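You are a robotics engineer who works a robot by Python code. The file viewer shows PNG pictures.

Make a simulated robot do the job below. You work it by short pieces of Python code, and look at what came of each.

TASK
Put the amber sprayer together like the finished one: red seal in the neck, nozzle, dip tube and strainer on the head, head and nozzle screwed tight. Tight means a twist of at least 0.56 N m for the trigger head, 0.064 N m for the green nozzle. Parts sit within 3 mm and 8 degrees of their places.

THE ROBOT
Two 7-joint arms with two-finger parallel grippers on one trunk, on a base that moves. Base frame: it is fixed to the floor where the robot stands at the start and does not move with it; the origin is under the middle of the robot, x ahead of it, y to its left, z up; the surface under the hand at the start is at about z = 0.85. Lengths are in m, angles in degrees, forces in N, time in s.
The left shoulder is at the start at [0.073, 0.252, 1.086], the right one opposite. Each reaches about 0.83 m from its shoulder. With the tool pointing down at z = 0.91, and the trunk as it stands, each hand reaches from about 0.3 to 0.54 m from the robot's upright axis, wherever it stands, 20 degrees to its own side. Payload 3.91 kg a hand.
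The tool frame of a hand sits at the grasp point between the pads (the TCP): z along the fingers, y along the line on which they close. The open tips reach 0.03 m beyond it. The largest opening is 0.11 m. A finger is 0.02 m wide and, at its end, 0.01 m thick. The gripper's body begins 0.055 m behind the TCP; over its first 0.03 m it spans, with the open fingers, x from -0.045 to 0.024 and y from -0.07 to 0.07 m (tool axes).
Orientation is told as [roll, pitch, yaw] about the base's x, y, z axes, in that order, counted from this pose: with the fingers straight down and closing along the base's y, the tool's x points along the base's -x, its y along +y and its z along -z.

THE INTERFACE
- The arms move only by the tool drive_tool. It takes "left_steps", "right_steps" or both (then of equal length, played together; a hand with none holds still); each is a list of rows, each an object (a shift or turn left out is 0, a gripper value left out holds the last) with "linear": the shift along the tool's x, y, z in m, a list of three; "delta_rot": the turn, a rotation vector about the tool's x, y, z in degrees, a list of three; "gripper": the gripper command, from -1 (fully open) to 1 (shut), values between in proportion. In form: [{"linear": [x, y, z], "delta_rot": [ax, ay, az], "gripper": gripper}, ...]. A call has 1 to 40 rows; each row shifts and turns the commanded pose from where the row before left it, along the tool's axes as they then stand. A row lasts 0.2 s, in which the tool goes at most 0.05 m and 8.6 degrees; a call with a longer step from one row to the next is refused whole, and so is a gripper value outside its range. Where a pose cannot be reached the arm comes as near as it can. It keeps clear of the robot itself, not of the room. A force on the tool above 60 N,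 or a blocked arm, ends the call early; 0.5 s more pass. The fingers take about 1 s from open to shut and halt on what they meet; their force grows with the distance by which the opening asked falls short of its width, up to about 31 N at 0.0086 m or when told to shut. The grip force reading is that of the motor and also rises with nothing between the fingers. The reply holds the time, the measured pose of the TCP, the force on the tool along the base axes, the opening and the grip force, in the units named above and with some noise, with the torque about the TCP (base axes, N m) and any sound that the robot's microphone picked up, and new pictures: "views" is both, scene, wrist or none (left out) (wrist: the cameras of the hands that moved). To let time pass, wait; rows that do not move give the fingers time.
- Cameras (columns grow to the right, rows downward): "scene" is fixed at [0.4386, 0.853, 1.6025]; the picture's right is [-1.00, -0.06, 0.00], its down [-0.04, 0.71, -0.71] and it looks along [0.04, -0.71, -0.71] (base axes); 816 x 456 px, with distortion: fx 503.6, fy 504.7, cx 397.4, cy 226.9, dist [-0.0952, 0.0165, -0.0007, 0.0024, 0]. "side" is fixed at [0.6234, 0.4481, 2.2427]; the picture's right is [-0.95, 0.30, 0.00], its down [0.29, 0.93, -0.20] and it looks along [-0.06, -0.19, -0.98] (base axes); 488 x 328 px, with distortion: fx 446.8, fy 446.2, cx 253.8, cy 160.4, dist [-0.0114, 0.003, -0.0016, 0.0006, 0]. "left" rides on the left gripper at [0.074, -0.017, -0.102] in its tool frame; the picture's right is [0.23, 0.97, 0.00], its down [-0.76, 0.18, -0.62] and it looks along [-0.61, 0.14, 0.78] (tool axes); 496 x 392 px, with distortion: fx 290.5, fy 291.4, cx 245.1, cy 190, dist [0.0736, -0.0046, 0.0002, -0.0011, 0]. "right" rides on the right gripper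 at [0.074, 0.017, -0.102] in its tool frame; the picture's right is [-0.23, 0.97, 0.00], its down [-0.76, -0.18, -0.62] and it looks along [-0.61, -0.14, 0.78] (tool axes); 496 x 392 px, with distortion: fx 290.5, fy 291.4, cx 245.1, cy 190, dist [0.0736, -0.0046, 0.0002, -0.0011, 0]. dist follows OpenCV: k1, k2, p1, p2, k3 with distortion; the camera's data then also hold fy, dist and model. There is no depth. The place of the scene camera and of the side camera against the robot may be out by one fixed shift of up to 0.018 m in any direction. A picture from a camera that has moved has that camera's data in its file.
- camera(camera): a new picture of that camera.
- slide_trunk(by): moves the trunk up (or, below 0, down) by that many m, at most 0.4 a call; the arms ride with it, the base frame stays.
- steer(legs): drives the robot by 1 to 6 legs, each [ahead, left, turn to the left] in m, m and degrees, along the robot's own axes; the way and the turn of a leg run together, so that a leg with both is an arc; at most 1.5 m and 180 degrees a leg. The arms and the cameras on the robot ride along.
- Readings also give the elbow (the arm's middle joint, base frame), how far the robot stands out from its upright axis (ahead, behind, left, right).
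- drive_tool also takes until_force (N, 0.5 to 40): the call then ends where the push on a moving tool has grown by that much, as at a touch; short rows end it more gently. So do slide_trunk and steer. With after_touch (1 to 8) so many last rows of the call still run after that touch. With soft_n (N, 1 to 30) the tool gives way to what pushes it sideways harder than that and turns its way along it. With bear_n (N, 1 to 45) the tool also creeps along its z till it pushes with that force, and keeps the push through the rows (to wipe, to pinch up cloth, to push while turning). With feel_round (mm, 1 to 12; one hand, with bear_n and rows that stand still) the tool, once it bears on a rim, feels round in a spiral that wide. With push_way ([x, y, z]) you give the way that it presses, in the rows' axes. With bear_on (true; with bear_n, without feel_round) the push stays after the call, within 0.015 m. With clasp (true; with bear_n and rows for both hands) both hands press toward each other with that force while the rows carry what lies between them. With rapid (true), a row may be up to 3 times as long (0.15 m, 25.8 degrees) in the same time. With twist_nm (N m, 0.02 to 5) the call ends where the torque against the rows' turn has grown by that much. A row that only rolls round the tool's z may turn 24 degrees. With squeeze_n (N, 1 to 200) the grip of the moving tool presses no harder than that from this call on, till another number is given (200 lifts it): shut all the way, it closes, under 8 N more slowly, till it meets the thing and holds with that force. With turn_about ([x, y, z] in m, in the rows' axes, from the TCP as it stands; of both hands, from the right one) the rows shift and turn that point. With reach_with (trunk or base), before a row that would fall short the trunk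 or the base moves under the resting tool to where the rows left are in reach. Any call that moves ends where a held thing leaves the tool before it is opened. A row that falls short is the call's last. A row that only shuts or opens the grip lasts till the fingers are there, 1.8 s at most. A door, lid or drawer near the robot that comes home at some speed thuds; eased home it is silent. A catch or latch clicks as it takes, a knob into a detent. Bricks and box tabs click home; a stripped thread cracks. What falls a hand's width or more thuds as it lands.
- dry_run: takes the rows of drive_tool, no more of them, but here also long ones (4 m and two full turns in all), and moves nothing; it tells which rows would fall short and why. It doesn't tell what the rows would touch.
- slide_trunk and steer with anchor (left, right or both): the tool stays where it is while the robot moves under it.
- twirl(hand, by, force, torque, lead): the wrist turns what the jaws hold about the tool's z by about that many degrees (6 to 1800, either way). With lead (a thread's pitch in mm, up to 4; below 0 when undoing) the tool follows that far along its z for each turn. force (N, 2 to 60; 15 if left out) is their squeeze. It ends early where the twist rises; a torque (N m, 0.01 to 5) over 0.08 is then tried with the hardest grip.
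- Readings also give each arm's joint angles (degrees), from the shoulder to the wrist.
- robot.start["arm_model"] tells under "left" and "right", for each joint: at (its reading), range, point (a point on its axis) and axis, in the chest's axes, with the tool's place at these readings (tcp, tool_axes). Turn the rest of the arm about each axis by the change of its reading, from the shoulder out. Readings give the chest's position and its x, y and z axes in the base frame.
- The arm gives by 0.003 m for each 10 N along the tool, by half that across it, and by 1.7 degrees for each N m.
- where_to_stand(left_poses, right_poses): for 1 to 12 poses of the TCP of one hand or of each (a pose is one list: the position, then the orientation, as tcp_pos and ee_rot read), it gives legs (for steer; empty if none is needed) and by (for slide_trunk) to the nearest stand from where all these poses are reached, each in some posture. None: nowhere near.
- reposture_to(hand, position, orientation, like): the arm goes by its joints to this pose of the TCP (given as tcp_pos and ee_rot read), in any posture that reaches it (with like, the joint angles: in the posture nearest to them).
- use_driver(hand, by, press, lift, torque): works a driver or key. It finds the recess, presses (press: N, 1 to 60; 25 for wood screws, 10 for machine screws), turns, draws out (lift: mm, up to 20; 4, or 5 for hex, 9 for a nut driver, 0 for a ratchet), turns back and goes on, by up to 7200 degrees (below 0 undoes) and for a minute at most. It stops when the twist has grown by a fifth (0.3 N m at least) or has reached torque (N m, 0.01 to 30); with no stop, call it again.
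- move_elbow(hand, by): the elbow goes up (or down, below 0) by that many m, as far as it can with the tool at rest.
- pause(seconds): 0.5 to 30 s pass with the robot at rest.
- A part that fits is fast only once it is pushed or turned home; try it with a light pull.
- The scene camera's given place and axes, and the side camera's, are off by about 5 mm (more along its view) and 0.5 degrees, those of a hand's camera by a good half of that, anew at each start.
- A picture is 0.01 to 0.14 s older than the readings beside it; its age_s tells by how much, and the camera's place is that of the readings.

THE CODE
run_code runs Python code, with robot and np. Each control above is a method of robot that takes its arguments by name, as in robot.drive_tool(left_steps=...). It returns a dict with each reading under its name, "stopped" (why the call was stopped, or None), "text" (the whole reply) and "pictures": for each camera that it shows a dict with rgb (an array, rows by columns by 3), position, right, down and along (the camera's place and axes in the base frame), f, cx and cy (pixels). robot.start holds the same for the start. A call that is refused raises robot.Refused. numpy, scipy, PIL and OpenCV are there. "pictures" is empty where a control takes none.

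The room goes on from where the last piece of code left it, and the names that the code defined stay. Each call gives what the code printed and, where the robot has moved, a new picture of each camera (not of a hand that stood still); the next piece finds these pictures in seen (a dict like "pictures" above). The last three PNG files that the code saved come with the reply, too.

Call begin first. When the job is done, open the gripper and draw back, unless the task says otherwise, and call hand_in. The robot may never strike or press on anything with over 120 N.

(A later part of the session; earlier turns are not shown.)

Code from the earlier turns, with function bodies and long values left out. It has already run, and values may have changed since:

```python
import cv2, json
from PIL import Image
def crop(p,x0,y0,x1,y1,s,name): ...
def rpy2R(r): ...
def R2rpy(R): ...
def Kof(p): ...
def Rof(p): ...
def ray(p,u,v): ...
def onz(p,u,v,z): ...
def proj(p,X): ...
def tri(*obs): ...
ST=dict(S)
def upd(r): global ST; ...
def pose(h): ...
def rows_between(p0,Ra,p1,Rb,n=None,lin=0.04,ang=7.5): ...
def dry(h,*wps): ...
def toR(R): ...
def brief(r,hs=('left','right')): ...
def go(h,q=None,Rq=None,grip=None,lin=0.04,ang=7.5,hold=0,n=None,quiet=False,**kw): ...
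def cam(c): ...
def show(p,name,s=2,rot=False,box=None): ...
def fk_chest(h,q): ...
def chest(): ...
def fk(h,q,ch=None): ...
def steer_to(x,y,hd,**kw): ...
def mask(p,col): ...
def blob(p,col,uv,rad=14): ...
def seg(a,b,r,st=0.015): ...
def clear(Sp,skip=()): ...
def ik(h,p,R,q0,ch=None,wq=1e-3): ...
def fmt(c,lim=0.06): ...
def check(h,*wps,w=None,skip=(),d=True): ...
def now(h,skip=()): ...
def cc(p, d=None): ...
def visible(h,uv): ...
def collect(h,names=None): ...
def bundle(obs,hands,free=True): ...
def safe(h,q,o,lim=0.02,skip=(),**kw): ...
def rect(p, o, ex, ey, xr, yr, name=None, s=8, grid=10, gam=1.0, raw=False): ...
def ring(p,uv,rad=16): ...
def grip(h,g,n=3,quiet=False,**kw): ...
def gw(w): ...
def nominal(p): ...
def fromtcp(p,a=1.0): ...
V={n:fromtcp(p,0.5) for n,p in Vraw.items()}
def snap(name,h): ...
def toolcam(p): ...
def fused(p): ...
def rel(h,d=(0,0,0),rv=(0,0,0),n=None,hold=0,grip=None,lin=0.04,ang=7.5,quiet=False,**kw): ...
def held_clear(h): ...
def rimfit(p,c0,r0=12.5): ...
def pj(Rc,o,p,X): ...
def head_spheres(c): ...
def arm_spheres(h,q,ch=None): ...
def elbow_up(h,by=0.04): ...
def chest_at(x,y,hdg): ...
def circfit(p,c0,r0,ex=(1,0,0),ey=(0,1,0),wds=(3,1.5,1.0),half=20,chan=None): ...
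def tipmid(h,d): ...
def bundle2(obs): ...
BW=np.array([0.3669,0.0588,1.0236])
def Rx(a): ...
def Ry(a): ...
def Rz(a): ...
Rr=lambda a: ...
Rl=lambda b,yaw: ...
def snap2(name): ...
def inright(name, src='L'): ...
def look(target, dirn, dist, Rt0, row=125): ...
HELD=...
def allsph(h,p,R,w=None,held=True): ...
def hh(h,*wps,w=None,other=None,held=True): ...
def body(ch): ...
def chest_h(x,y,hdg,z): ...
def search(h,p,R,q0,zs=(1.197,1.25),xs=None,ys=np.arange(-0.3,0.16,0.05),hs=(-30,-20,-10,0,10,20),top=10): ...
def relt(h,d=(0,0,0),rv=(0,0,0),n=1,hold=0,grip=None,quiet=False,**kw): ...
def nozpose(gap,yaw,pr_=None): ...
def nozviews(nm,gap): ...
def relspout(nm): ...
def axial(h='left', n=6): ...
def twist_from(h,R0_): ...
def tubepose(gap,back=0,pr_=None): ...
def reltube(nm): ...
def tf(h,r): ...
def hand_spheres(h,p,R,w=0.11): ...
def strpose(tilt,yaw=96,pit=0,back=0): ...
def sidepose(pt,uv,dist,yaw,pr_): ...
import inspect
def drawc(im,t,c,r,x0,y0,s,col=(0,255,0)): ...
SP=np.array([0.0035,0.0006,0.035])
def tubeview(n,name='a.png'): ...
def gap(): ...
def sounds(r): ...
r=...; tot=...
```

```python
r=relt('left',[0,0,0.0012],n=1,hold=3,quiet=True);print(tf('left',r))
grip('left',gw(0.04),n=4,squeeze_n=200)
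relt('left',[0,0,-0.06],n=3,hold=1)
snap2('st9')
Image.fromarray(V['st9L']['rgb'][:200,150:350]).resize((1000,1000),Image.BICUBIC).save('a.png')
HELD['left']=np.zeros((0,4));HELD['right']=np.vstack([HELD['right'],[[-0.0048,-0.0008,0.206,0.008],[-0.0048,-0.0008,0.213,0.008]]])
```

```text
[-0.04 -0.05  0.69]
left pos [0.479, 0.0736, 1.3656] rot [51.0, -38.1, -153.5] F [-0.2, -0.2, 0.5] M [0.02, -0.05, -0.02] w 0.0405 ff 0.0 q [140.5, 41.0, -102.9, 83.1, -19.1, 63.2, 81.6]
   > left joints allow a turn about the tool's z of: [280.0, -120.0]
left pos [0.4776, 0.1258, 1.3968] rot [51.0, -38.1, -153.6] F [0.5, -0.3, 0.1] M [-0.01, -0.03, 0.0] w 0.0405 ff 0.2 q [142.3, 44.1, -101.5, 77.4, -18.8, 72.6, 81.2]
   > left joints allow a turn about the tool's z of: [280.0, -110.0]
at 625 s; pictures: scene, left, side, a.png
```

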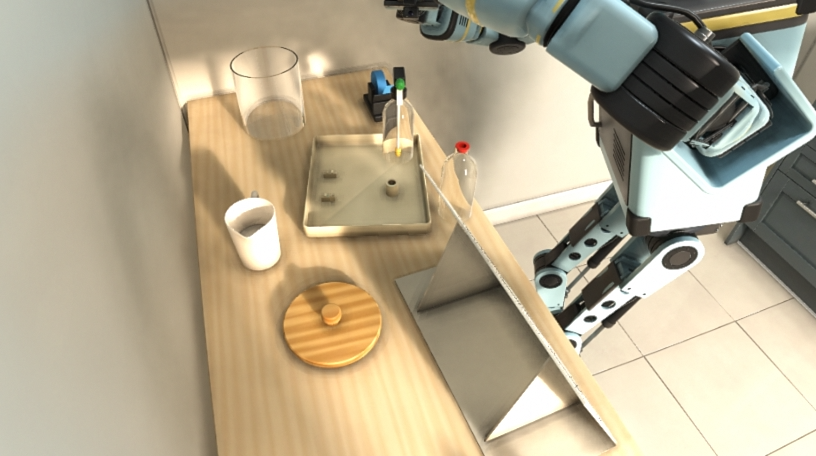

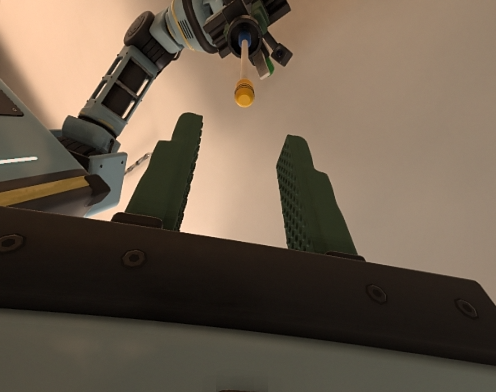

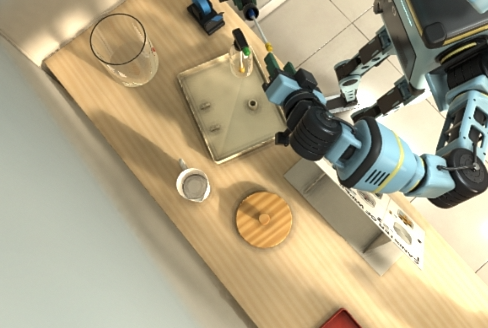

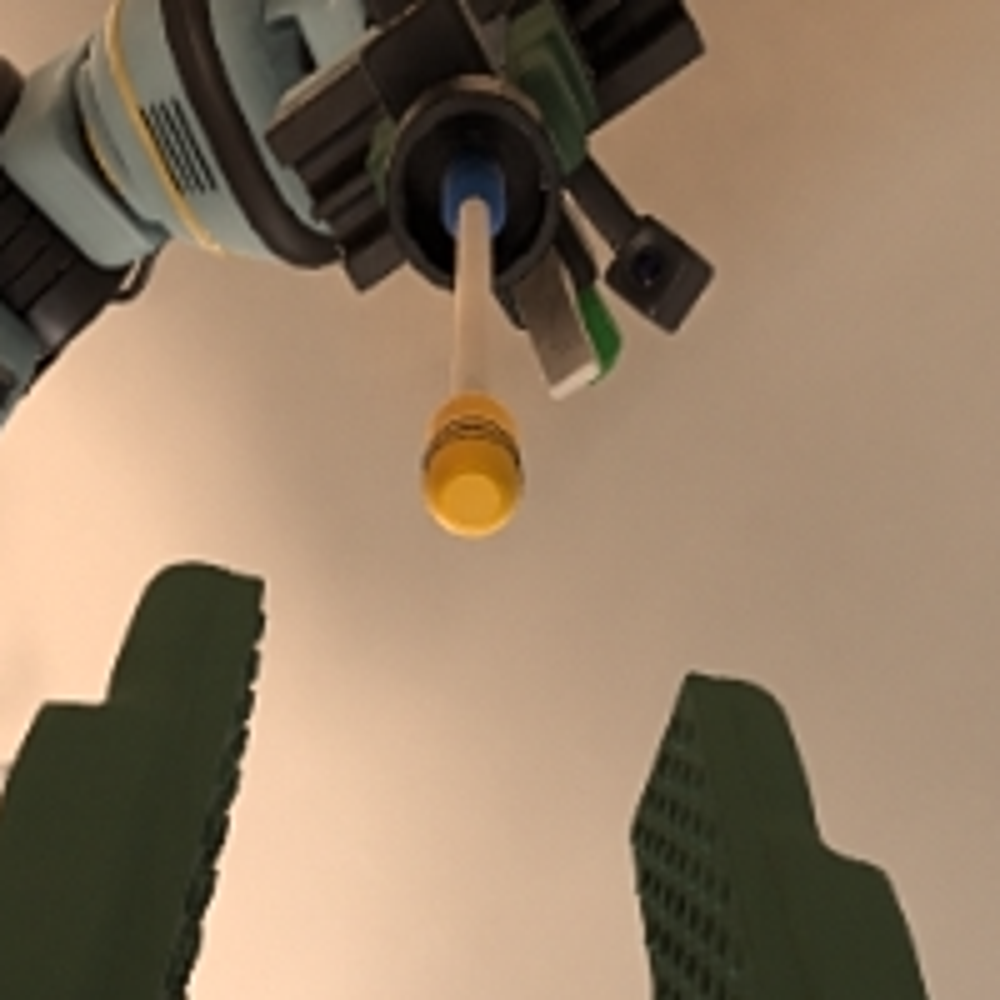

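```python
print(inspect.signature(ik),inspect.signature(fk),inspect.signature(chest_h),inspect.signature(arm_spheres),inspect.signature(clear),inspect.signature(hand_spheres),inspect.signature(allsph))
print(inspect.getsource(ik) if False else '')
for h in('left','right'):
    print(h,[j['range'] for j in robot.start['arm_model'][h]['joints']] if 'joints' in robot.start['arm_model'][h] else robot.start['arm_model'][h].keys())
    print(fk(h,ST[h+'_joint angles'])[2])
print({k:v for k,v in ST.items() if 'left' not in k and 'right' not in k and k not in('text','pictures')})
print(BW)
```

```text
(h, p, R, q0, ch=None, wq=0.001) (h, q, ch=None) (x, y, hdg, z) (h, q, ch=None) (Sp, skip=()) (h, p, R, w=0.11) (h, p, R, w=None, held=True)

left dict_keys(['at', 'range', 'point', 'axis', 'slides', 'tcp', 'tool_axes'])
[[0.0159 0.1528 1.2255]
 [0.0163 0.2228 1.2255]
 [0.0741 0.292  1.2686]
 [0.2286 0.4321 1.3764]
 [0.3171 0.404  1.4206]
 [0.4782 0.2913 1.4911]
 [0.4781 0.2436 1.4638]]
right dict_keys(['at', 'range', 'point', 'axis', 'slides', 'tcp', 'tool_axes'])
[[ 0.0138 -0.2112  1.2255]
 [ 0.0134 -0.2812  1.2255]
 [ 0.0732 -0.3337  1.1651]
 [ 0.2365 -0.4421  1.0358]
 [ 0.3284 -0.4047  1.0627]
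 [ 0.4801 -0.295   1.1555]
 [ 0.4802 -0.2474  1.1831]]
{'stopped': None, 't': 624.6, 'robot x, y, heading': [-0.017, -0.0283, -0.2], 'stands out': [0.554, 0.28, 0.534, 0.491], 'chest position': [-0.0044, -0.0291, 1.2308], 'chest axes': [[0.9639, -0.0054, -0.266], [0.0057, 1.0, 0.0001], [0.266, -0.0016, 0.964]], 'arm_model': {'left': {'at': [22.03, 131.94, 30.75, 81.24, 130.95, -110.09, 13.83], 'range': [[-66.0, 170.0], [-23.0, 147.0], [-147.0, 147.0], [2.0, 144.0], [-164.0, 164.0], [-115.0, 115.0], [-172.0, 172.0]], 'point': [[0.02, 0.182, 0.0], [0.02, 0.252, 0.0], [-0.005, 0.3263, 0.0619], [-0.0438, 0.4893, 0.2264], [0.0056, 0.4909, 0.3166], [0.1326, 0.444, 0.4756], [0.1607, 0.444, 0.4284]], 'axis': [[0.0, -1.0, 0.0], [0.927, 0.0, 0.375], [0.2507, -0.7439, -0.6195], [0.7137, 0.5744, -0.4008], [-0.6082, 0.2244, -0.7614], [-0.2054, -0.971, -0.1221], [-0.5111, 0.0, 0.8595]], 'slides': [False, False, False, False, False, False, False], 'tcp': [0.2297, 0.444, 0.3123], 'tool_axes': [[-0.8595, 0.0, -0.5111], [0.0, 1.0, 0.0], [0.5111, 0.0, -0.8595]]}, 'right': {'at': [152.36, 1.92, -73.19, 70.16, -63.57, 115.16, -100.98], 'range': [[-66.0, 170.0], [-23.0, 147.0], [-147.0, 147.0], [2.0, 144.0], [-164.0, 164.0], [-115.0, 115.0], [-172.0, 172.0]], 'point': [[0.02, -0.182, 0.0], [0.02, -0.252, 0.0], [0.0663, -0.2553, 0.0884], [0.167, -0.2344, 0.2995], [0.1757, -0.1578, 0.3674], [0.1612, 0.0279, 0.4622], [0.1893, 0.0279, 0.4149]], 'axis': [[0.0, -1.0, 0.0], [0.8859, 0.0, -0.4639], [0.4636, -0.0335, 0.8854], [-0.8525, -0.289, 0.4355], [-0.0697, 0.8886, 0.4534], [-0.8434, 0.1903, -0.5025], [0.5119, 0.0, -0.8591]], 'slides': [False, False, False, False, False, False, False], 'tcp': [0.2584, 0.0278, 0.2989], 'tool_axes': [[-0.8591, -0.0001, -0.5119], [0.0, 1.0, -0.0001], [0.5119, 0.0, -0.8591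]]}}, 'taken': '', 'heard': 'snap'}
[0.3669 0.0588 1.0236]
at 625 s; pictures: none, as the robot has not moved
```

```python
def Rside(phi,pit):
    z=np.array([np.cos(np.radians(phi))*np.cos(np.radians(pit)),np.sin(np.radians(phi))*np.cos(np.radians(pit)),-np.sin(np.radians(pit))])
    y=np.cross(z,[0,0,1.]);y/=np.linalg.norm(y);x=np.cross(y,z);return np.array([x,y,z]).T
print(Rside(0,0),R2rpy(Rside(0,0)))
qL0=np.array([10,10,0,100,0,0,0.]);qR0=np.array([130,29,-77,76,-55,94,-30.])
Rdn=rpy2R([0,0,-90])
res=[]
for z in(1.17,1.23):
 for hg in(0,12,24):
  for dist in(0.42,0.47,0.52,0.57):
   for az in(0,12,24,36):
    st=BW[:2]-dist*np.array([np.cos(np.radians(az)),np.sin(np.radians(az))])
    if 0.286-(0.912*st[0]+0.41*st[1])<0.26: continue
    ch=chest_h(st[0],st[1],hg,z)
    qr,er,ear=ik('right',np.array([BW[0],BW[1],1.26]),Rdn,qR0,ch)
    qr2,er2,ear2=ik('right',np.array([BW[0],BW[1],1.08]),Rdn,qr,ch)
    if max(er,er2)>0.002: continue
    for phi in(-15,0,15):
      for pit in(5,20):
        R=Rside(phi,pit);P=np.array([BW[0],BW[1],0.925])-R[:,2]*0.008
        ql,el,eal=ik('left',P,R,qL0,ch)
        if el>0.002 or eal>1: continue
        c=clear(arm_spheres('left',ql,ch),('bottle',));c2=clear(hand_spheres('left',P,R,0.11),('bottle',))
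        pts=fk('left',ql,ch)[2];rb=min(np.linalg.norm(p[:2]-st) for p in pts[3:])
        res.append((round(min(c.values()),3),min(c,key=c.get),round(min(c2.values()),3),min(c2,key=c2.get),z,hg,dist,az,phi,pit,ql.round(0),round(rb,2),qr.round(0),qr2.round(0)))
print(len(res))
for r_ in sorted(res,key=lambda t:-min(t[0],t[2]+0.02,t[11]-0.22))[:25]: print(*r_)
```

```text
solution.py:74: UserWarning: Gimbal lock detected. Setting third angle to zero since it is not possible to uniquely determine all angles.
[[ 0.  0.  1.]
 [ 0. -1.  0.]
 [ 1.  0. -0.]] [180.  90.   0.]
405
0.09 table 0.057 card 1.17 0 0.52 12 15 20 [  39.    8.  -46.  120.  -43.  -86. -128.] 0.31 [147. -23. -90.  22. -66. 111. -40.] [131. -10. -97.  59. -70.  91. -22.]
0.107 table 0.057 card 1.17 12 0.52 24 15 20 [  39.   16.  -45.  125.  -31.  -78. -131.] 0.34 [147. -23. -90.  22. -66. 111. -28.] [131. -10. -97.  59. -70.  91. -10.]
0.121 table 0.057 card 1.17 24 0.47 36 15 20 [  28.   17.  -40.  135.  -24.  -68. -143.] 0.3 [149. -11. -89.  50. -59. 107.   0.] [134.  -4. -97.  75. -68.  87.  12.]
0.122 table 0.057 card 1.17 24 0.52 36 15 20 [  41.   25.  -45.  128.  -18.  -69. -133.] 0.35 [147. -23. -90.  22. -66. 111. -16.] [131. -10. -97.  59. -70.  91.   2.]
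0.118 table 0.057 card 1.17 24 0.57 0 15 20 [  74.  -22.  -81.   70.  -21.  -80. -101.] 0.31 [147.  33. -92.  74. -67. 113. -21.] [132.  43. -97.  95. -76.  94. -14.]
0.126 table 0.057 card 1.17 24 0.57 24 15 20 [  47.    3.  -45.  106.  -25.  -65. -139.] 0.32 [144. -13. -92.  21. -70. 113. -28.] [129.   3. -96.  61. -74.  93.  -9.]
0.124 table 0.057 card 1.23 12 0.52 24 15 20 [  33.   20.  -50.  112.  -32.  -69. -119.] 0.34 [130. -23. -90.  23. -71. 106. -29.] [114. -12. -97.  51. -77.  88. -15.]
0.129 table 0.057 card 1.23 24 0.47 36 15 20 [  21.   21.  -44.  122.  -28.  -58. -131.] 0.3 [134. -10. -93.  53. -62. 101.  -1.] [ 118.   -6. -101.   70.  -73.   83.    8.]
0.129 table 0.057 card 1.23 24 0.52 36 15 20 [  28.   22.  -42.  115.  -22.  -55. -131.] 0.35 [130. -23. -90.  23. -71. 106. -17.] [114. -12. -97.  51. -77.  88.  -3.]
0.129 table 0.057 card 1.23 24 0.57 24 15 20 [  43.    7.  -52.   94.  -27.  -57. -124.] 0.33 [128. -13. -96.  22. -71. 107. -29.] [ 114.    0. -100.   53.  -76.   88.  -14.]
0.078 table 0.05 card 1.17 0 0.52 12 0 20 [  39.   17.  -44.  126.  -28.  -75. -132.] 0.34 [147. -23. -90.  22. -66. 111. -40.] [131. -10. -97.  59. -70.  91. -22.]
0.097 table 0.05 card 1.17 12 0.47 24 0 20 [  30.   21.  -41.  135.  -21.  -67. -141.] 0.31 [149. -11. -88.  50. -60. 107. -12.] [134.  -4. -96.  75. -69.  88.  -0.]
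0.098 table 0.05 card 1.17 12 0.52 12 0 20 [  40.    4.  -46.  116.  -26.  -67. -143.] 0.3 [144.   0. -87.  52. -67. 110. -21.] [130.   9. -94.  77. -75.  92. -10.]
0.097 table 0.05 card 1.17 12 0.52 24 0 20 [  49.   33.  -54.  128.  -14.  -68. -123.] 0.36 [147. -23. -90.  22. -66. 111. -28.] [131. -10. -97.  59. -70.  91. -10.]
0.102 table 0.05 card 1.17 12 0.57 12 0 20 [  48.    5.  -46.  107.  -21.  -64. -139.] 0.34 [144. -13. -92.  21. -70. 113. -40.] [129.   3. -96.  61. -74.  93. -21.]
0.103 table 0.05 card 1.17 24 0.47 24 0 20 [  39.   14.  -50.  126.  -15.  -64. -145.] 0.31 [145.   6. -84.  68. -63. 109.   3.] [130.  12. -92.  90. -74.  91.  11.]
0.106 table 0.05 card 1.17 24 0.52 24 0 20 [  52.   18.  -55.  118.  -10.  -62. -135.] 0.36 [144.   0. -87.  52. -67. 110.  -9.] [129.   9. -93.  77. -75.  92.   2.]
0.119 table 0.05 card 1.17 24 0.52 36 0 20 [  55.   42.  -58.  128.   -4.  -54. -123.] 0.39 [147. -23. -90.  22. -66. 111. -16.] [131. -10. -97.  59. -70.  91.   2.]
0.114 table 0.05 card 1.17 24 0.57 24 0 20 [  59.   19.  -56.  109.   -6.  -57. -133.] 0.41 [144. -13. -92.  21. -70. 113. -28.] [129.   3. -96.  61. -74.  93.  -9.]
0.097 table 0.05 card 1.23 0 0.52 12 0 20 [  38.   25.  -57.  113.  -28.  -70. -113.] 0.34 [130. -23. -90.  23. -71. 106. -41.] [114. -12. -97.  51. -77.  88. -27.]
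0.114 table 0.05 card 1.23 12 0.47 24 0 20 [  23.   25.  -45.  123.  -24.  -57. -131.] 0.31 [133. -10. -92.  53. -64. 101. -13.] [ 118.   -6. -100.   70.  -74.   84.   -4.]
0.118 table 0.05 card 1.23 12 0.52 24 0 20 [  33.   28.  -49.  115.  -19.  -55. -124.] 0.36 [130. -23. -90.  23. -71. 106. -29.] [114. -12. -97.  51. -77.  88. -15.]
0.117 table 0.05 card 1.23 12 0.57 12 0 20 [  46.   11.  -56.   94.  -23.  -56. -122.] 0.35 [128. -13. -95.  22. -71. 107. -41.] [ 114.    0. -100.   53.  -76.   88.  -26.]
0.12 table 0.05 card 1.23 24 0.52 24 0 20 [  40.   17.  -55.  106.  -14.  -49. -133.] 0.35 [128.   1. -88.  54. -72. 105. -10.] [113.   7. -95.  71. -80.  89.  -2.]
0.12 table 0.05 card 1.23 24 0.57 12 0 20 [  47.   -2.  -57.   83.  -21.  -47. -130.] 0.31 [129.  14. -92.  57. -72. 106. -21.] [114.  21. -98.  74. -80.  88. -14.]
at 625 s; pictures: none, as the robot has not moved
```

```python
sc=seen['scene']
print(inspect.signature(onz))
for uv in[(728,240),(816,275),(770,258),(490,222),(610,198)]: print(uv,onz(sc,*uv,0.0))
check('left',([0.46,0.22,1.40],Rl(50,180)),([0.42,0.26,1.36],Rl(20,90)),([0.40,0.26,1.33],rpy2R([0,0,0])))
check('right',([0.46,-0.14,1.33],Rr(60)),([0.36,-0.14,1.33],Rr(0)))
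print(hh('right',([0.46,-0.14,1.33],Rr(60)),([0.36,-0.14,1.33],Rr(0)),other=(np.array([0.42,0.26,1.36]),Rl(20,90))))
```

```text
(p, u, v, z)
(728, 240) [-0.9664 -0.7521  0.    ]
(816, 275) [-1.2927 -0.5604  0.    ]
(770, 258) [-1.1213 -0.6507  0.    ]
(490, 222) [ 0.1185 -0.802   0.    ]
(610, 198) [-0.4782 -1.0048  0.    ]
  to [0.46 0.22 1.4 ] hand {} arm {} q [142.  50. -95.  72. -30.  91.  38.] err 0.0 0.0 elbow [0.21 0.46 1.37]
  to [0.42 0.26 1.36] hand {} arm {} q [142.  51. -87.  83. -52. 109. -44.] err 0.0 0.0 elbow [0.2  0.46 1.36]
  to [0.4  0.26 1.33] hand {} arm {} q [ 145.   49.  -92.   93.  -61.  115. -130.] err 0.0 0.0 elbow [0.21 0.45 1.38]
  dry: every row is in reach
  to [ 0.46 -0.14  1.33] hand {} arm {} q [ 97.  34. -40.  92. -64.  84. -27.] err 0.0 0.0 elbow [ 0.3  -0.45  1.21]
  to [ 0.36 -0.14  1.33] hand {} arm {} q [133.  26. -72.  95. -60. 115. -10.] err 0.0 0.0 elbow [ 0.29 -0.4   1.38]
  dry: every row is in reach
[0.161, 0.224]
at 625 s; pictures: scene, side
```

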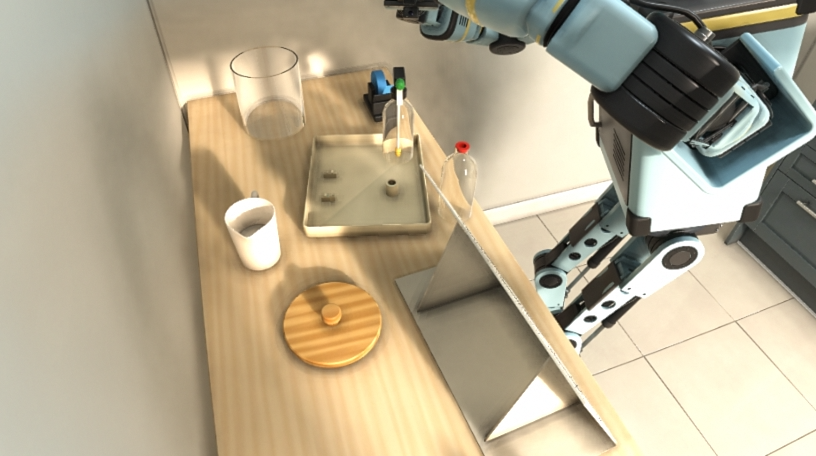

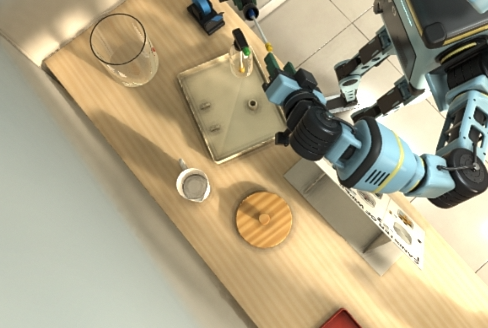

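```python
safe('left',[0.46,0.22,1.40],Rl(50,180))
safe('left',[0.42,0.28,1.36],Rl(20,150))
safe('right',[0.46,-0.16,1.34],Rr(60))
safe('right',[0.38,-0.20,1.35],Rr(0))
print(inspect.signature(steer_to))
print(ST['stands out'])
```

```text
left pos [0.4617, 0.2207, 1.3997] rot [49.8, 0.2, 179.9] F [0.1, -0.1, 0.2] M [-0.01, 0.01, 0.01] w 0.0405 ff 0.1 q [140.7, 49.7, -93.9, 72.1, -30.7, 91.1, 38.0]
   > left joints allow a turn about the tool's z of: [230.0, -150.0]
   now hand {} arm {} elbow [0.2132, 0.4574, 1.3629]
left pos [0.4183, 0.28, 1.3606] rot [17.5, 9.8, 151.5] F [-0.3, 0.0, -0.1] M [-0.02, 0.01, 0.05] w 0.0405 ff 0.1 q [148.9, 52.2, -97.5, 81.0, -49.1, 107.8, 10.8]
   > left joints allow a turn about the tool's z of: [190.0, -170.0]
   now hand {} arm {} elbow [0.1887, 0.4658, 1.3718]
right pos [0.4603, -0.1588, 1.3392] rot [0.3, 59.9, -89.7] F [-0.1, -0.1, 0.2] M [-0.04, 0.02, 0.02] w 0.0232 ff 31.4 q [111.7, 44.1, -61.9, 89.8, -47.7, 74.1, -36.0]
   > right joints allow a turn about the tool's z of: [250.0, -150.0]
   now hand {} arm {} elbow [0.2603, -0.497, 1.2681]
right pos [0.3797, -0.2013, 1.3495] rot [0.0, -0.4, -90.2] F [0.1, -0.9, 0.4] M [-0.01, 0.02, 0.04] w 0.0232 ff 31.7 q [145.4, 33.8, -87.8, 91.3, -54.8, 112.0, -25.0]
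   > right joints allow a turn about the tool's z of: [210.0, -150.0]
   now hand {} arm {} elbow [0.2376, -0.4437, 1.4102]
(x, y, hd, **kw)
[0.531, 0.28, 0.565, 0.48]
at 632 s; pictures: scene, right, left, side
```

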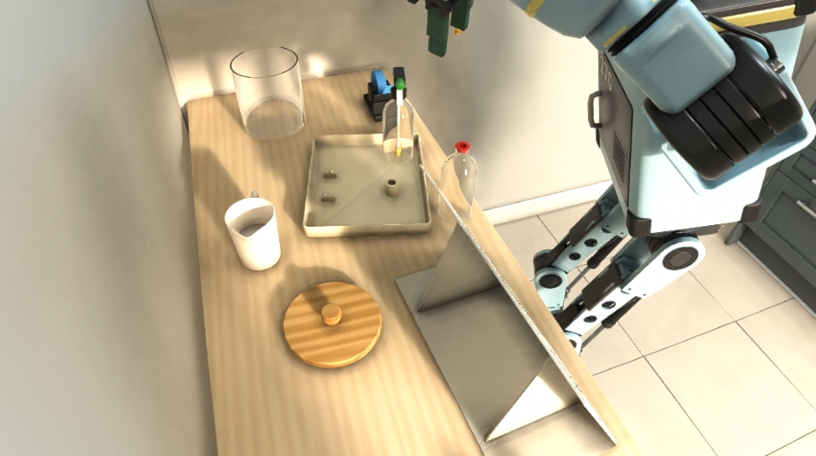

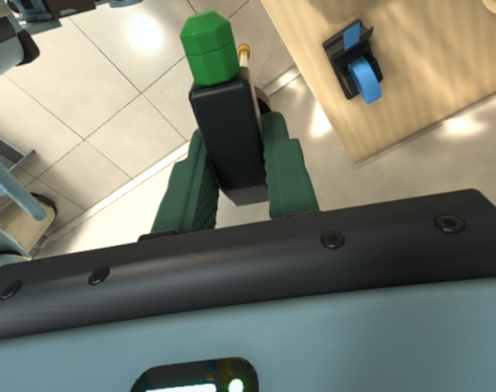

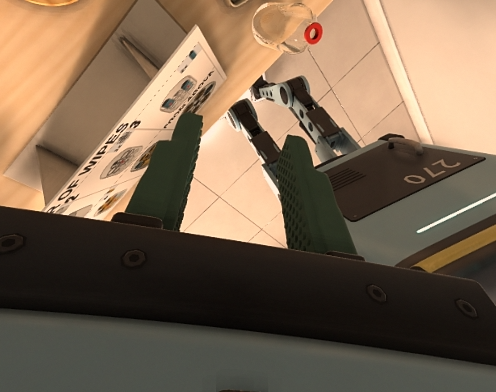

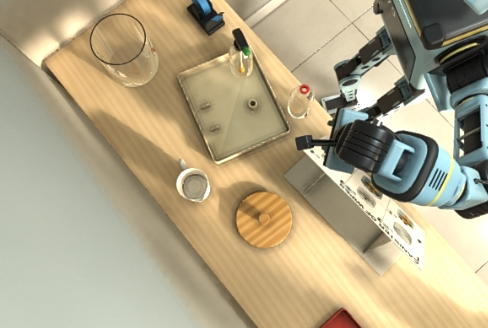

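```python
r=steer_to(-0.39,-0.21,0);print(r['stopped'],ST['robot x, y, heading'])
r=steer_to(-0.40,-0.23,24);print(r['stopped'],ST['robot x, y, heading'],ST['stands out'],ST['chest position'])
print(pose('left')[0],pose('right')[0],ST['right_grip_width'])
```

```text
t: 635.2
left_tcp_pos: [0.0354, 0.1003, 1.361]
left_ee_rot: [17.6, 9.7, 151.7]
left_force: [0.2, -0.2, -0.5]
left_moment: [0.0, -0.02, -0.04]
left_grip_width: 0.0405
left_finger_force: 0.2
left_joint angles: [148.4, 52.2, -96.8, 81.0, -49.4, 108.0, 11.1]
left_elbow: [-0.1936, 0.289, 1.3749]
right_tcp_pos: [-0.002, -0.3819, 1.3507]
right_ee_rot: [0.0, -0.1, -90.0]
right_force: [-0.2, 0.2, 0.0]
right_moment: [-0.01, -0.01, 0.0]
right_grip_width: 0.0232
right_finger_force: 31.3
right_joint angles: [145.2, 33.8, -87.7, 91.2, -54.8, 111.9, -25.1]
right_elbow: [-0.1404, -0.6235, 1.4105]
trunk travel left (down, up): [-0.477, 0.037]
robot x, y, heading: [-0.4008, -0.2101, -0.2]
stands out: [0.53, 0.28, 0.565, 0.48]
chest position: [-0.3868, -0.2107, 1.2289]
chest axes: [[0.9624, -0.0023, -0.2717], [0.0025, 1.0, 0.0003], [0.2717, -0.0009, 0.9624]]
None [-0.4008, -0.2101, -0.2]
t: 637.4
left_tcp_pos: [-0.1249, 0.2285, 1.3598]
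left_ee_rot: [17.5, 9.8, 175.4]
left_force: [0.0, 0.0, -1.4]
left_moment: [-0.01, -0.01, -0.04]
left_grip_width: 0.0405
left_finger_force: 0.1
left_joint angles: [148.4, 52.2, -96.8, 81.0, -49.4, 108.0, 11.1]
left_elbow: [-0.4149, 0.3066, 1.3764]
right_tcp_pos: [0.0346, -0.2273, 1.3499]
right_ee_rot: [-0.1, -0.1, -66.1]
right_force: [-0.5, 0.8, -0.2]
right_moment: [0.01, 0.03, 0.0]
right_grip_width: 0.0232
right_finger_force: 30.8
right_joint angles: [145.2, 33.8, -87.7, 91.2, -54.8, 111.9, -25.1]
right_elbow: [0.0018, -0.5055, 1.4112]
trunk travel left (down, up): [-0.477, 0.037]
robot x, y, heading: [-0.3976, -0.2312, 23.5]
stands out: [0.531, 0.28, 0.565, 0.48]
chest position: [-0.3854, -0.2253, 1.2285]
chest axes: [[0.8814, 0.3859, -0.2726], [-0.4011, 0.916, -0.0001], [0.2497, 0.1094, 0.9621]]
None [-0.3976, -0.2312, 23.5] [0.531, 0.28, 0.565, 0.48] [-0.3854, -0.2253, 1.2285]
[-0.1249  0.2285  1.3598] [ 0.0346 -0.2273  1.3499] 0.0232
at 637 s; pictures: scene, right, left, side
```

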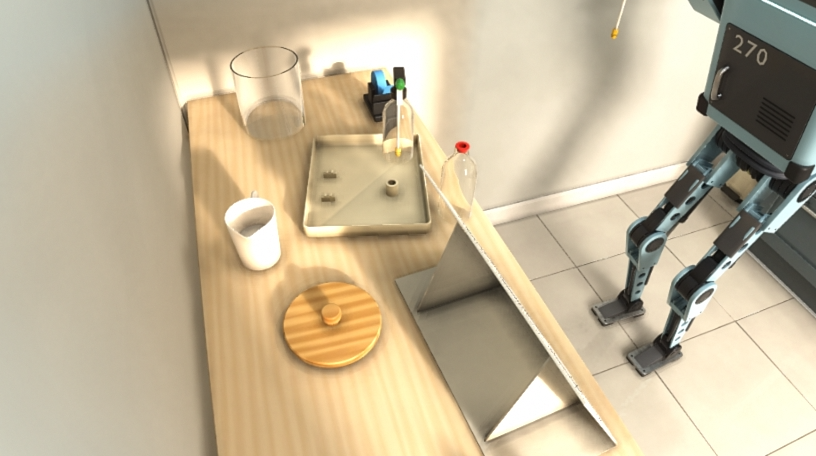

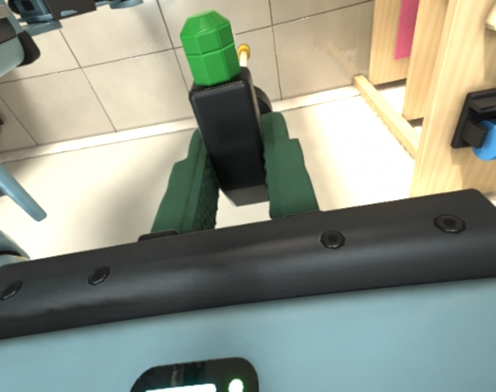

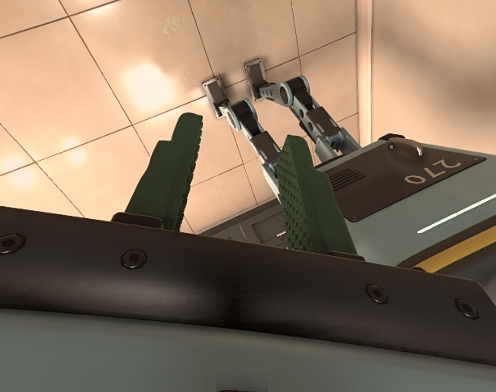

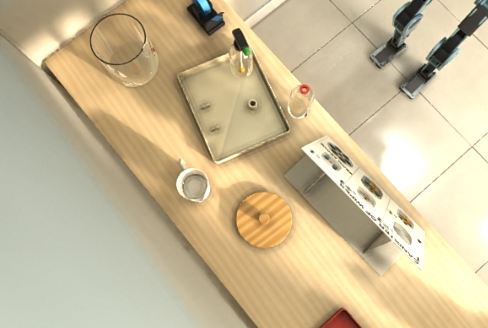

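```python
WS=np.array([-0.108,-0.153]);chW=chest_h(WS[0],WS[1],23.5,1.2285)
DL=np.r_[np.array(ST['robot x, y, heading'][:2])-WS,0];print(DL)
def hz(phi): return np.array([np.cos(np.radians(phi)),np.sin(np.radians(phi)),0])
B0=np.array([BW[0],BW[1],0])
for phi in(0,10,20):
  for pit,back,z in[(15,0.008,0.925),(15,0.085,0.945),(0,0.085,1.0),(-10,0.085,1.03),(0,0.008,0.925)]:
    R=Rside(phi,pit);P=B0-hz(phi)*back+[0,0,z]
    q,e,ea=ik('left',P,R,np.array([40,17,-55,106,-14,-49,-133.]),chW);pts=fk('left',q,chW)[2]
    print(phi,pit,back,z,q.round(0),round(e,3),fmt(clear(arm_spheres('left',q,chW))),fmt(clear(hand_spheres('left',P,R,0.11))),'elbow',pts[3].round(2),'wrist r',np.linalg.norm(pts[5][:2]-WS).round(2))
R=Rside(5,10);P=B0-hz(5)*0.085+[0,0,1.0]+DL
print(P,dry('left',([-0.05,0.2,1.25],Rside(20,50)),(P,R)))
```

```text
[-0.2896 -0.0782  0.    ]
0 15 0.008 0.925 [  37.   17.  -53.  105.  -22.  -43. -130.] 0.0 {} {'bottle': 0.017, 'table': 0.048, 'card': 0.049} elbow [-0.09  0.21  0.93] wrist r 0.35
0 15 0.085 0.945 [  31.   26.  -56.  122.  -25.  -51. -127.] 0.0 {} {'bottle': 0.043} elbow [-0.14  0.24  0.93] wrist r 0.3
0 0 0.085 1.0 [  27.   24.  -51.  124.  -40.  -42. -121.] 0.0 {} {'bottle': 0.047} elbow [-0.15  0.23  0.92] wrist r 0.29
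0 -10 0.085 1.03 [  23.   21.  -47.  123.  -53.  -33. -114.] 0.0 {} {} elbow [-0.16  0.21  0.91] wrist r 0.29
0 0 0.008 0.925 [  30.   15.  -49.   99.  -54.  -28. -106.] 0.0 {} {'bottle': 0.017, 'table': 0.027, 'card': 0.049} elbow [-0.11  0.19  0.91] wrist r 0.35
10 15 0.008 0.925 [  35.   12.  -53.  104.  -33.  -53. -123.] 0.0 {} {'bottle': 0.017, 'table': 0.048, 'card': 0.053} elbow [-0.08  0.18  0.92] wrist r 0.34
10 15 0.085 0.945 [  29.   18.  -57.  120.  -36.  -61. -124.] 0.0 {} {'bottle': 0.043} elbow [-0.13  0.2   0.91] wrist r 0.27
10 0 0.085 1.0 [  26.   17.  -55.  122.  -51.  -53. -119.] 0.0 {} {'bottle': 0.047} elbow [-0.14  0.19  0.91] wrist r 0.26
10 -10 0.085 1.03 [  27.   18.  -56.  121.  -63.  -49. -110.] 0.0 {} {} elbow [-0.13  0.19  0.91] wrist r 0.26
10 0 0.008 0.925 [  34.   13.  -56.   97.  -60.  -44. -100.] 0.0 {} {'bottle': 0.017, 'table': 0.027, 'card': 0.053} elbow [-0.09  0.18  0.92] wrist r 0.33
20 15 0.008 0.925 [  35.    7.  -54.  100.  -42.  -62. -118.] 0.0 {} {'bottle': 0.017, 'table': 0.049, 'card': 0.057} elbow [-0.07  0.15  0.92] wrist r 0.33
20 15 0.085 0.945 [  28.   10.  -59.  115.  -46.  -71. -121.] 0.0 {} {'bottle': 0.043} elbow [-0.11  0.15  0.9 ] wrist r 0.25
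20 0 0.085 1.0 [  29.   11.  -60.  117.  -60.  -66. -116.] 0.0 {} {'bottle': 0.047} elbow [-0.11  0.16  0.9 ] wrist r 0.25
20 -10 0.085 1.03 [  27.   10.  -58.  116.  -71.  -59. -111.] 0.0 {} {} elbow [-0.12  0.15  0.9 ] wrist r 0.25
20 0 0.008 0.925 [ 34.   8. -57.  94. -65. -55. -99.] 0.0 {} {'bottle': 0.017, 'table': 0.028, 'card': 0.057} elbow [-0.08  0.16  0.91] wrist r 0.32
[-0.0074 -0.0268  1.    ] left hand would fall short: row 6, 7 (row 6: joint 5 at its end (1 is at the shoulder); short by 0.037 m and 5.0 degrees; another posture of the arm reaches the last pose; with reach_with the robot looks for a place from which the rows are in reach)
at 637 s; pictures: scene, side
```

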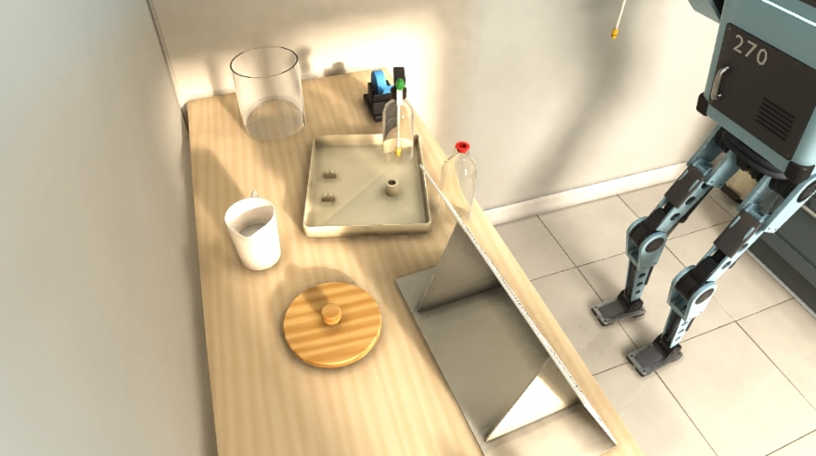

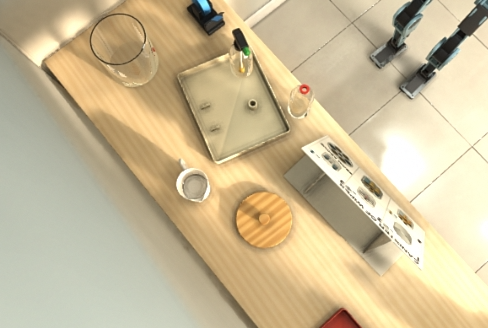

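```python
Pm=np.array([-0.09,0.13,1.02]);Rm_=Rside(10,15)
qt,e,ea=ik('left',Pm,Rm_,np.array([30,20,-53,115,-35,-48,-125.]));print(qt.round(0),e)
q0=np.array(ST['left_joint angles']);ok=True
for t in np.linspace(0,1,9):
    q=q0+(qt-q0)*t;p,R,pts=fk('left',q)[:3]
    c1=clear(hand_spheres('left',p,R,0.04));c2=clear(arm_spheres('left',q))
    print(round(t,2),p.round(2),round(min(c1.values()),2),round(min(c2.values()),2),np.linalg.norm(p[:2]-pose('right')[0][:2]).round(2))
    ok&=min(c1.values())>0.12 and min(c2.values())>0.12
if ok:
    r=upd(robot.reposture_to(hand='left',position=Pm.tolist(),orientation=list(map(float,R2rpy(Rm_))),like=qt.tolist()));print(r['text'][:900])
```

```text
[  20.   50.  -33.  142.  -11.  -55. -124.] 1.7857233203560198e-06
0.0 [-0.12  0.23  1.36] 0.53 0.61 0.48
0.12 [-0.06  0.16  1.3 ] 0.47 0.52 0.4
0.25 [-0.02  0.09  1.26] 0.41 0.47 0.32
0.38 [-0.01  0.04  1.23] 0.38 0.44 0.27
0.5 [0.01 0.02 1.22] 0.37 0.42 0.25
0.62 [0.01 0.03 1.2 ] 0.35 0.4 0.26
0.75 [0.   0.06 1.15] 0.34 0.42 0.29
0.88 [-0.03  0.1   1.09] 0.33 0.45 0.33
1.0 [-0.09  0.13  1.02] 0.32 0.49 0.38
t: 642.7
left_tcp_pos: [-0.0901, 0.1302, 1.0191]
left_ee_rot: [-0.1, 74.9, -169.8]
left_force: [0.4, -0.3, -0.4]
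left_moment: [0.0, -0.01, 0.02]
left_grip_width: 0.0405
left_finger_force: 0.1
left_joint angles: [27.0, 55.1, -41.5, 142.3, -14.7, -57.0, -115.4]
left_elbow: [-0.5178, 0.2776, 1.0267]
right_tcp_pos: [0.0346, -0.2273, 1.3498]
right_ee_rot: [-0.1, -0.1, -66.1]
right_force: [0.3, -0.8, -0.4]
right_moment: [-0.02, 0.02, 0.02]
right_grip_width: 0.0232
right_finger_force: 31.5
right_joint angles: [145.2, 33.8, -87.8, 91.2, -54.8, 111.9, -25.1]
right_elbow: [0.0018, -0.5047, 1.4136]
trunk travel left (down, up): [-0.477, 0.037]
robot x, y, heading: [-0.3976, -0.2312, 23.6]
stands out: [0.464, 0.28, 0.589, 0.48]
chest position: [-0.3854, -0.2254, 1.2285]
chest axes: [[0.8812, 0.3862, -0.2727], [-0.4014, 0.9159, 0.0], [0.2497, 0.1095, 0.9621]]
at 643 s; pictures: scene, left, side
```

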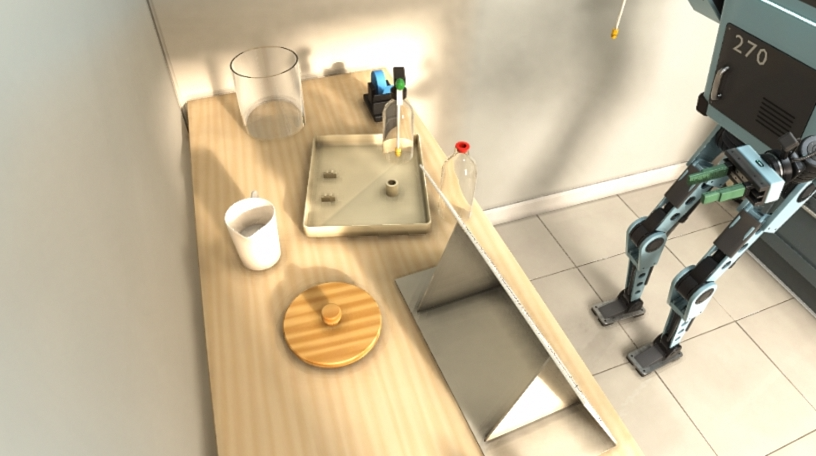

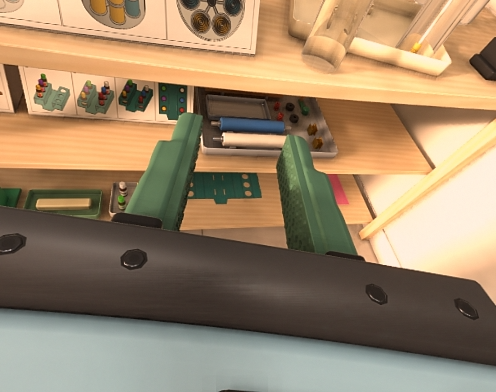

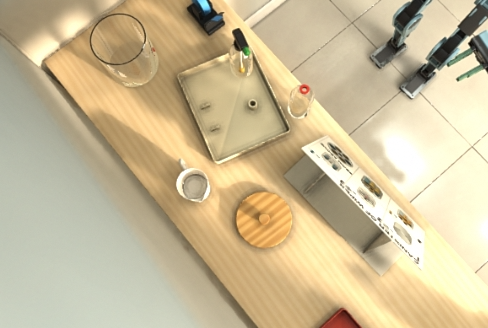

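```python
def LP(phi,pit,back,z,d=0): return (B0-hz(phi)*back+[0,0,z]+d,Rside(phi,pit))
print(dry('left',LP(-5,0,0.14,1.03,DL),LP(0,0,0.085,1.03,DL),LP(5,15,0.085,0.945,DL),LP(5,15,0.008,0.925,DL)))
print(dry('right',(B0+[0,0,1.28]+DL,Rr(0)),(B0+[0,0,1.08]+DL,Rr(0))))
safe('left',*LP(-5,0,0.15,1.03,DL))
q=ST['left_joint angles'];print(fmt(clear(arm_spheres('left',q,chW))),fmt(clear(hand_spheres('left',pose('left')[0]-DL,pose('left')[1],0.11))))
print('right at work stand',pose('right')[0]-DL)
```

```text
every row is in reach
every row is in reach
left pos [-0.0734, -0.005, 1.0312] rot [-175.5, 89.8, -0.9] F [0.0, -0.1, -0.4] M [0.01, -0.01, 0.02] w 0.0405 ff 0.0 q [25.1, 38.0, -52.8, 138.7, -36.7, -43.1, -118.6]
   > left joints allow a turn about the tool's z of: [120.0, -170.0]
   now hand {} arm {} elbow [-0.486, 0.2085, 0.9561]
{} {}
right at work stand [ 0.3239 -0.1488  1.3501]
at 644 s; pictures: scene, left, side
```

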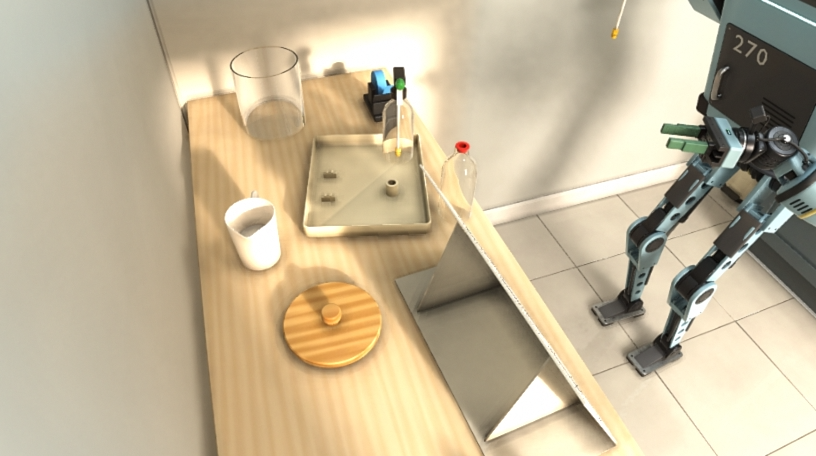

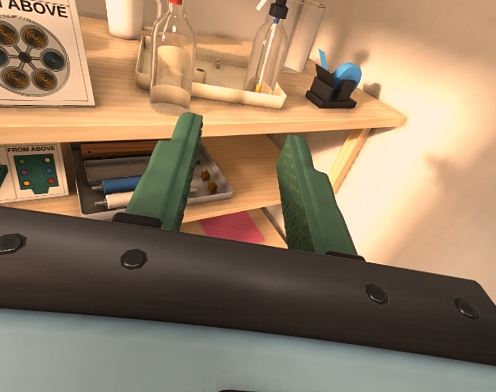

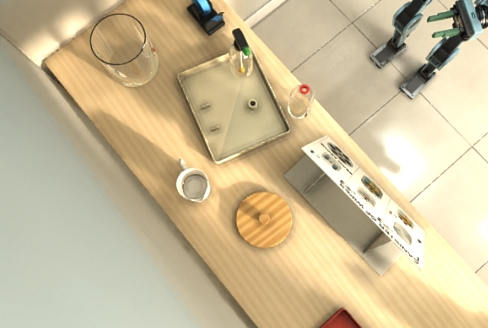

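```python
grip('left',-1,n=2,quiet=True)
import io,contextlib
with contextlib.redirect_stdout(io.StringIO()): r=steer_to(WS[0],WS[1],23.5)
print(r['stopped'],ST['robot x, y, heading'],ST['chest position'],pose('left')[0],pose('right')[0]);now('left');now('right')
snap('nk0','left')
print(proj(cc(V['nk0']),BW+[0,0,0.002]))
```

```text
None [-0.1092, -0.1541, 23.6] [-0.095, -0.1465, 1.2293] [0.2171 0.0731 1.0304] [ 0.3256 -0.147   1.35  ]
   now hand {} arm {} elbow [-0.1982, 0.2873, 0.9524]
   now hand {} arm {} elbow [0.2978, -0.4262, 1.4087]
[243.504   75.4916]
at 648 s; pictures: scene, right, left, side
```

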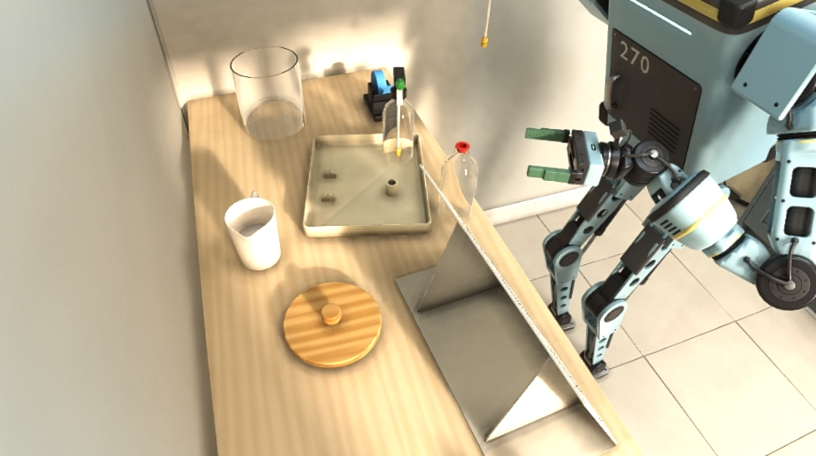

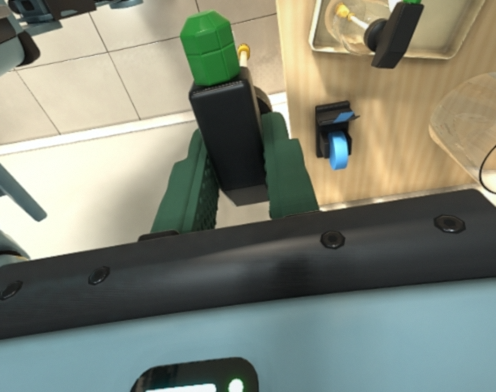

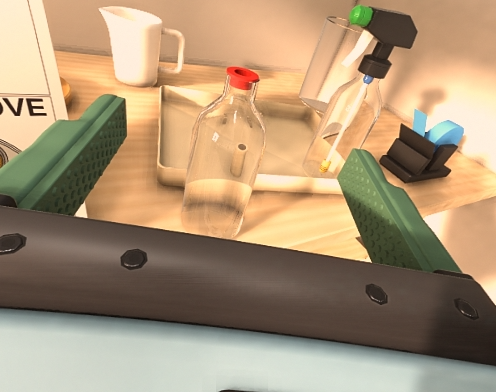

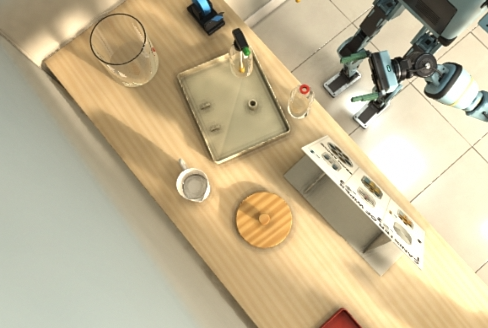

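```python
safe('left',*LP(0,0,0.065,1.02),skip=('bottle',))
snap('nk1','left')
print(circfit(V['nk1'],BW+[0,0,0.0024],7.3,wds=(2,1.2,0.8)))
STR=np.array([-0.0048,-0.0008,0.2186])
RD=Rr(0);PT=BW+[0,0,0.0024+0.02]-RD@STR;print(PT)
check('right',(PT+[0,0,0.06],RD),(PT,RD));print(hh('right',(PT+[0,0,0.06],RD),(PT,RD)))
safe('right',PT+[0,0,0.06],RD);safe('right',PT,RD,hold=2)
snap2('in1')
def neckview(n,name='a.png',zr=(-35,55)):
    a=rect(V[n+'L'],BW,[0,-1,0],[0,0,1],(-30,30),zr,s=10,grid=5)
    b=rect(V[n+'R'],BW+[0,0,0.0024],[1,0,0],[0,1,0],(-30,30),(-45,45),s=10,grid=5)
    b=cv2.resize(b,(int(b.shape[1]*a.shape[0]/b.shape[0]),a.shape[0]))
    Image.fromarray(np.hstack([a,b])).save(name)
neckview('in1')
```

```text
left pos [0.3009, 0.0595, 1.0187] rot [-106.4, 90.0, 73.6] F [0.0, -0.9, 0.2] M [0.02, 0.0, -0.01] w 0.11 ff 0.1 q [34.1, 24.1, -54.4, 123.6, -36.2, -45.9, -120.9]
   > left joints allow a turn about the tool's z of: [130.0, -110.0]
   now hand {} arm {} elbow [-0.1198, 0.2407, 0.9321]
(array([0.3686, 0.0612, 1.026 ]), np.float64(7.2742417892314295), np.float64(0.09933057578516946), 66)
[0.3677 0.0636 1.2646]
  to [0.3677 0.0636 1.3246] hand {} arm {} q [139.  -6. -96.  38. -62. 110. -19.] err 0.0 0.0 elbow [ 0.25 -0.2   1.4 ]
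  to [0.3677 0.0636 1.2646] hand {} arm {} q [134.  -0. -97.  53. -63. 101. -12.] err 0.0 0.0 elbow [ 0.28 -0.22  1.38]
  dry: every row is in reach
[0.086, 0.064]
right pos [0.3658, 0.0651, 1.3237] rot [-0.1, -0.1, -90.0] F [0.8, 0.8, 0.1] M [0.0, -0.01, -0.02] w 0.0232 ff 31.1 q [139.9, -6.7, -98.5, 37.8, -59.1, 108.8, -19.1]
   > right joints allow a turn about the tool's z of: [190.0, -150.0]
   now hand {} arm {} elbow [0.2463, -0.1943, 1.4005]
right pos [0.3698, 0.0626, 1.2666] rot [-0.1, -0.1, -89.9] F [0.5, 0.4, -0.2] M [0.02, -0.02, 0.03] w 0.0232 ff 30.8 q [136.4, -0.6, -101.1, 52.7, -59.0, 99.9, -13.3]
   > right joints allow a turn about the tool's z of: [200.0, -160.0]
   now hand {} arm {} elbow [0.2744, -0.2231, 1.3884]
at 653 s; pictures: scene, right, left, side, a.png
```

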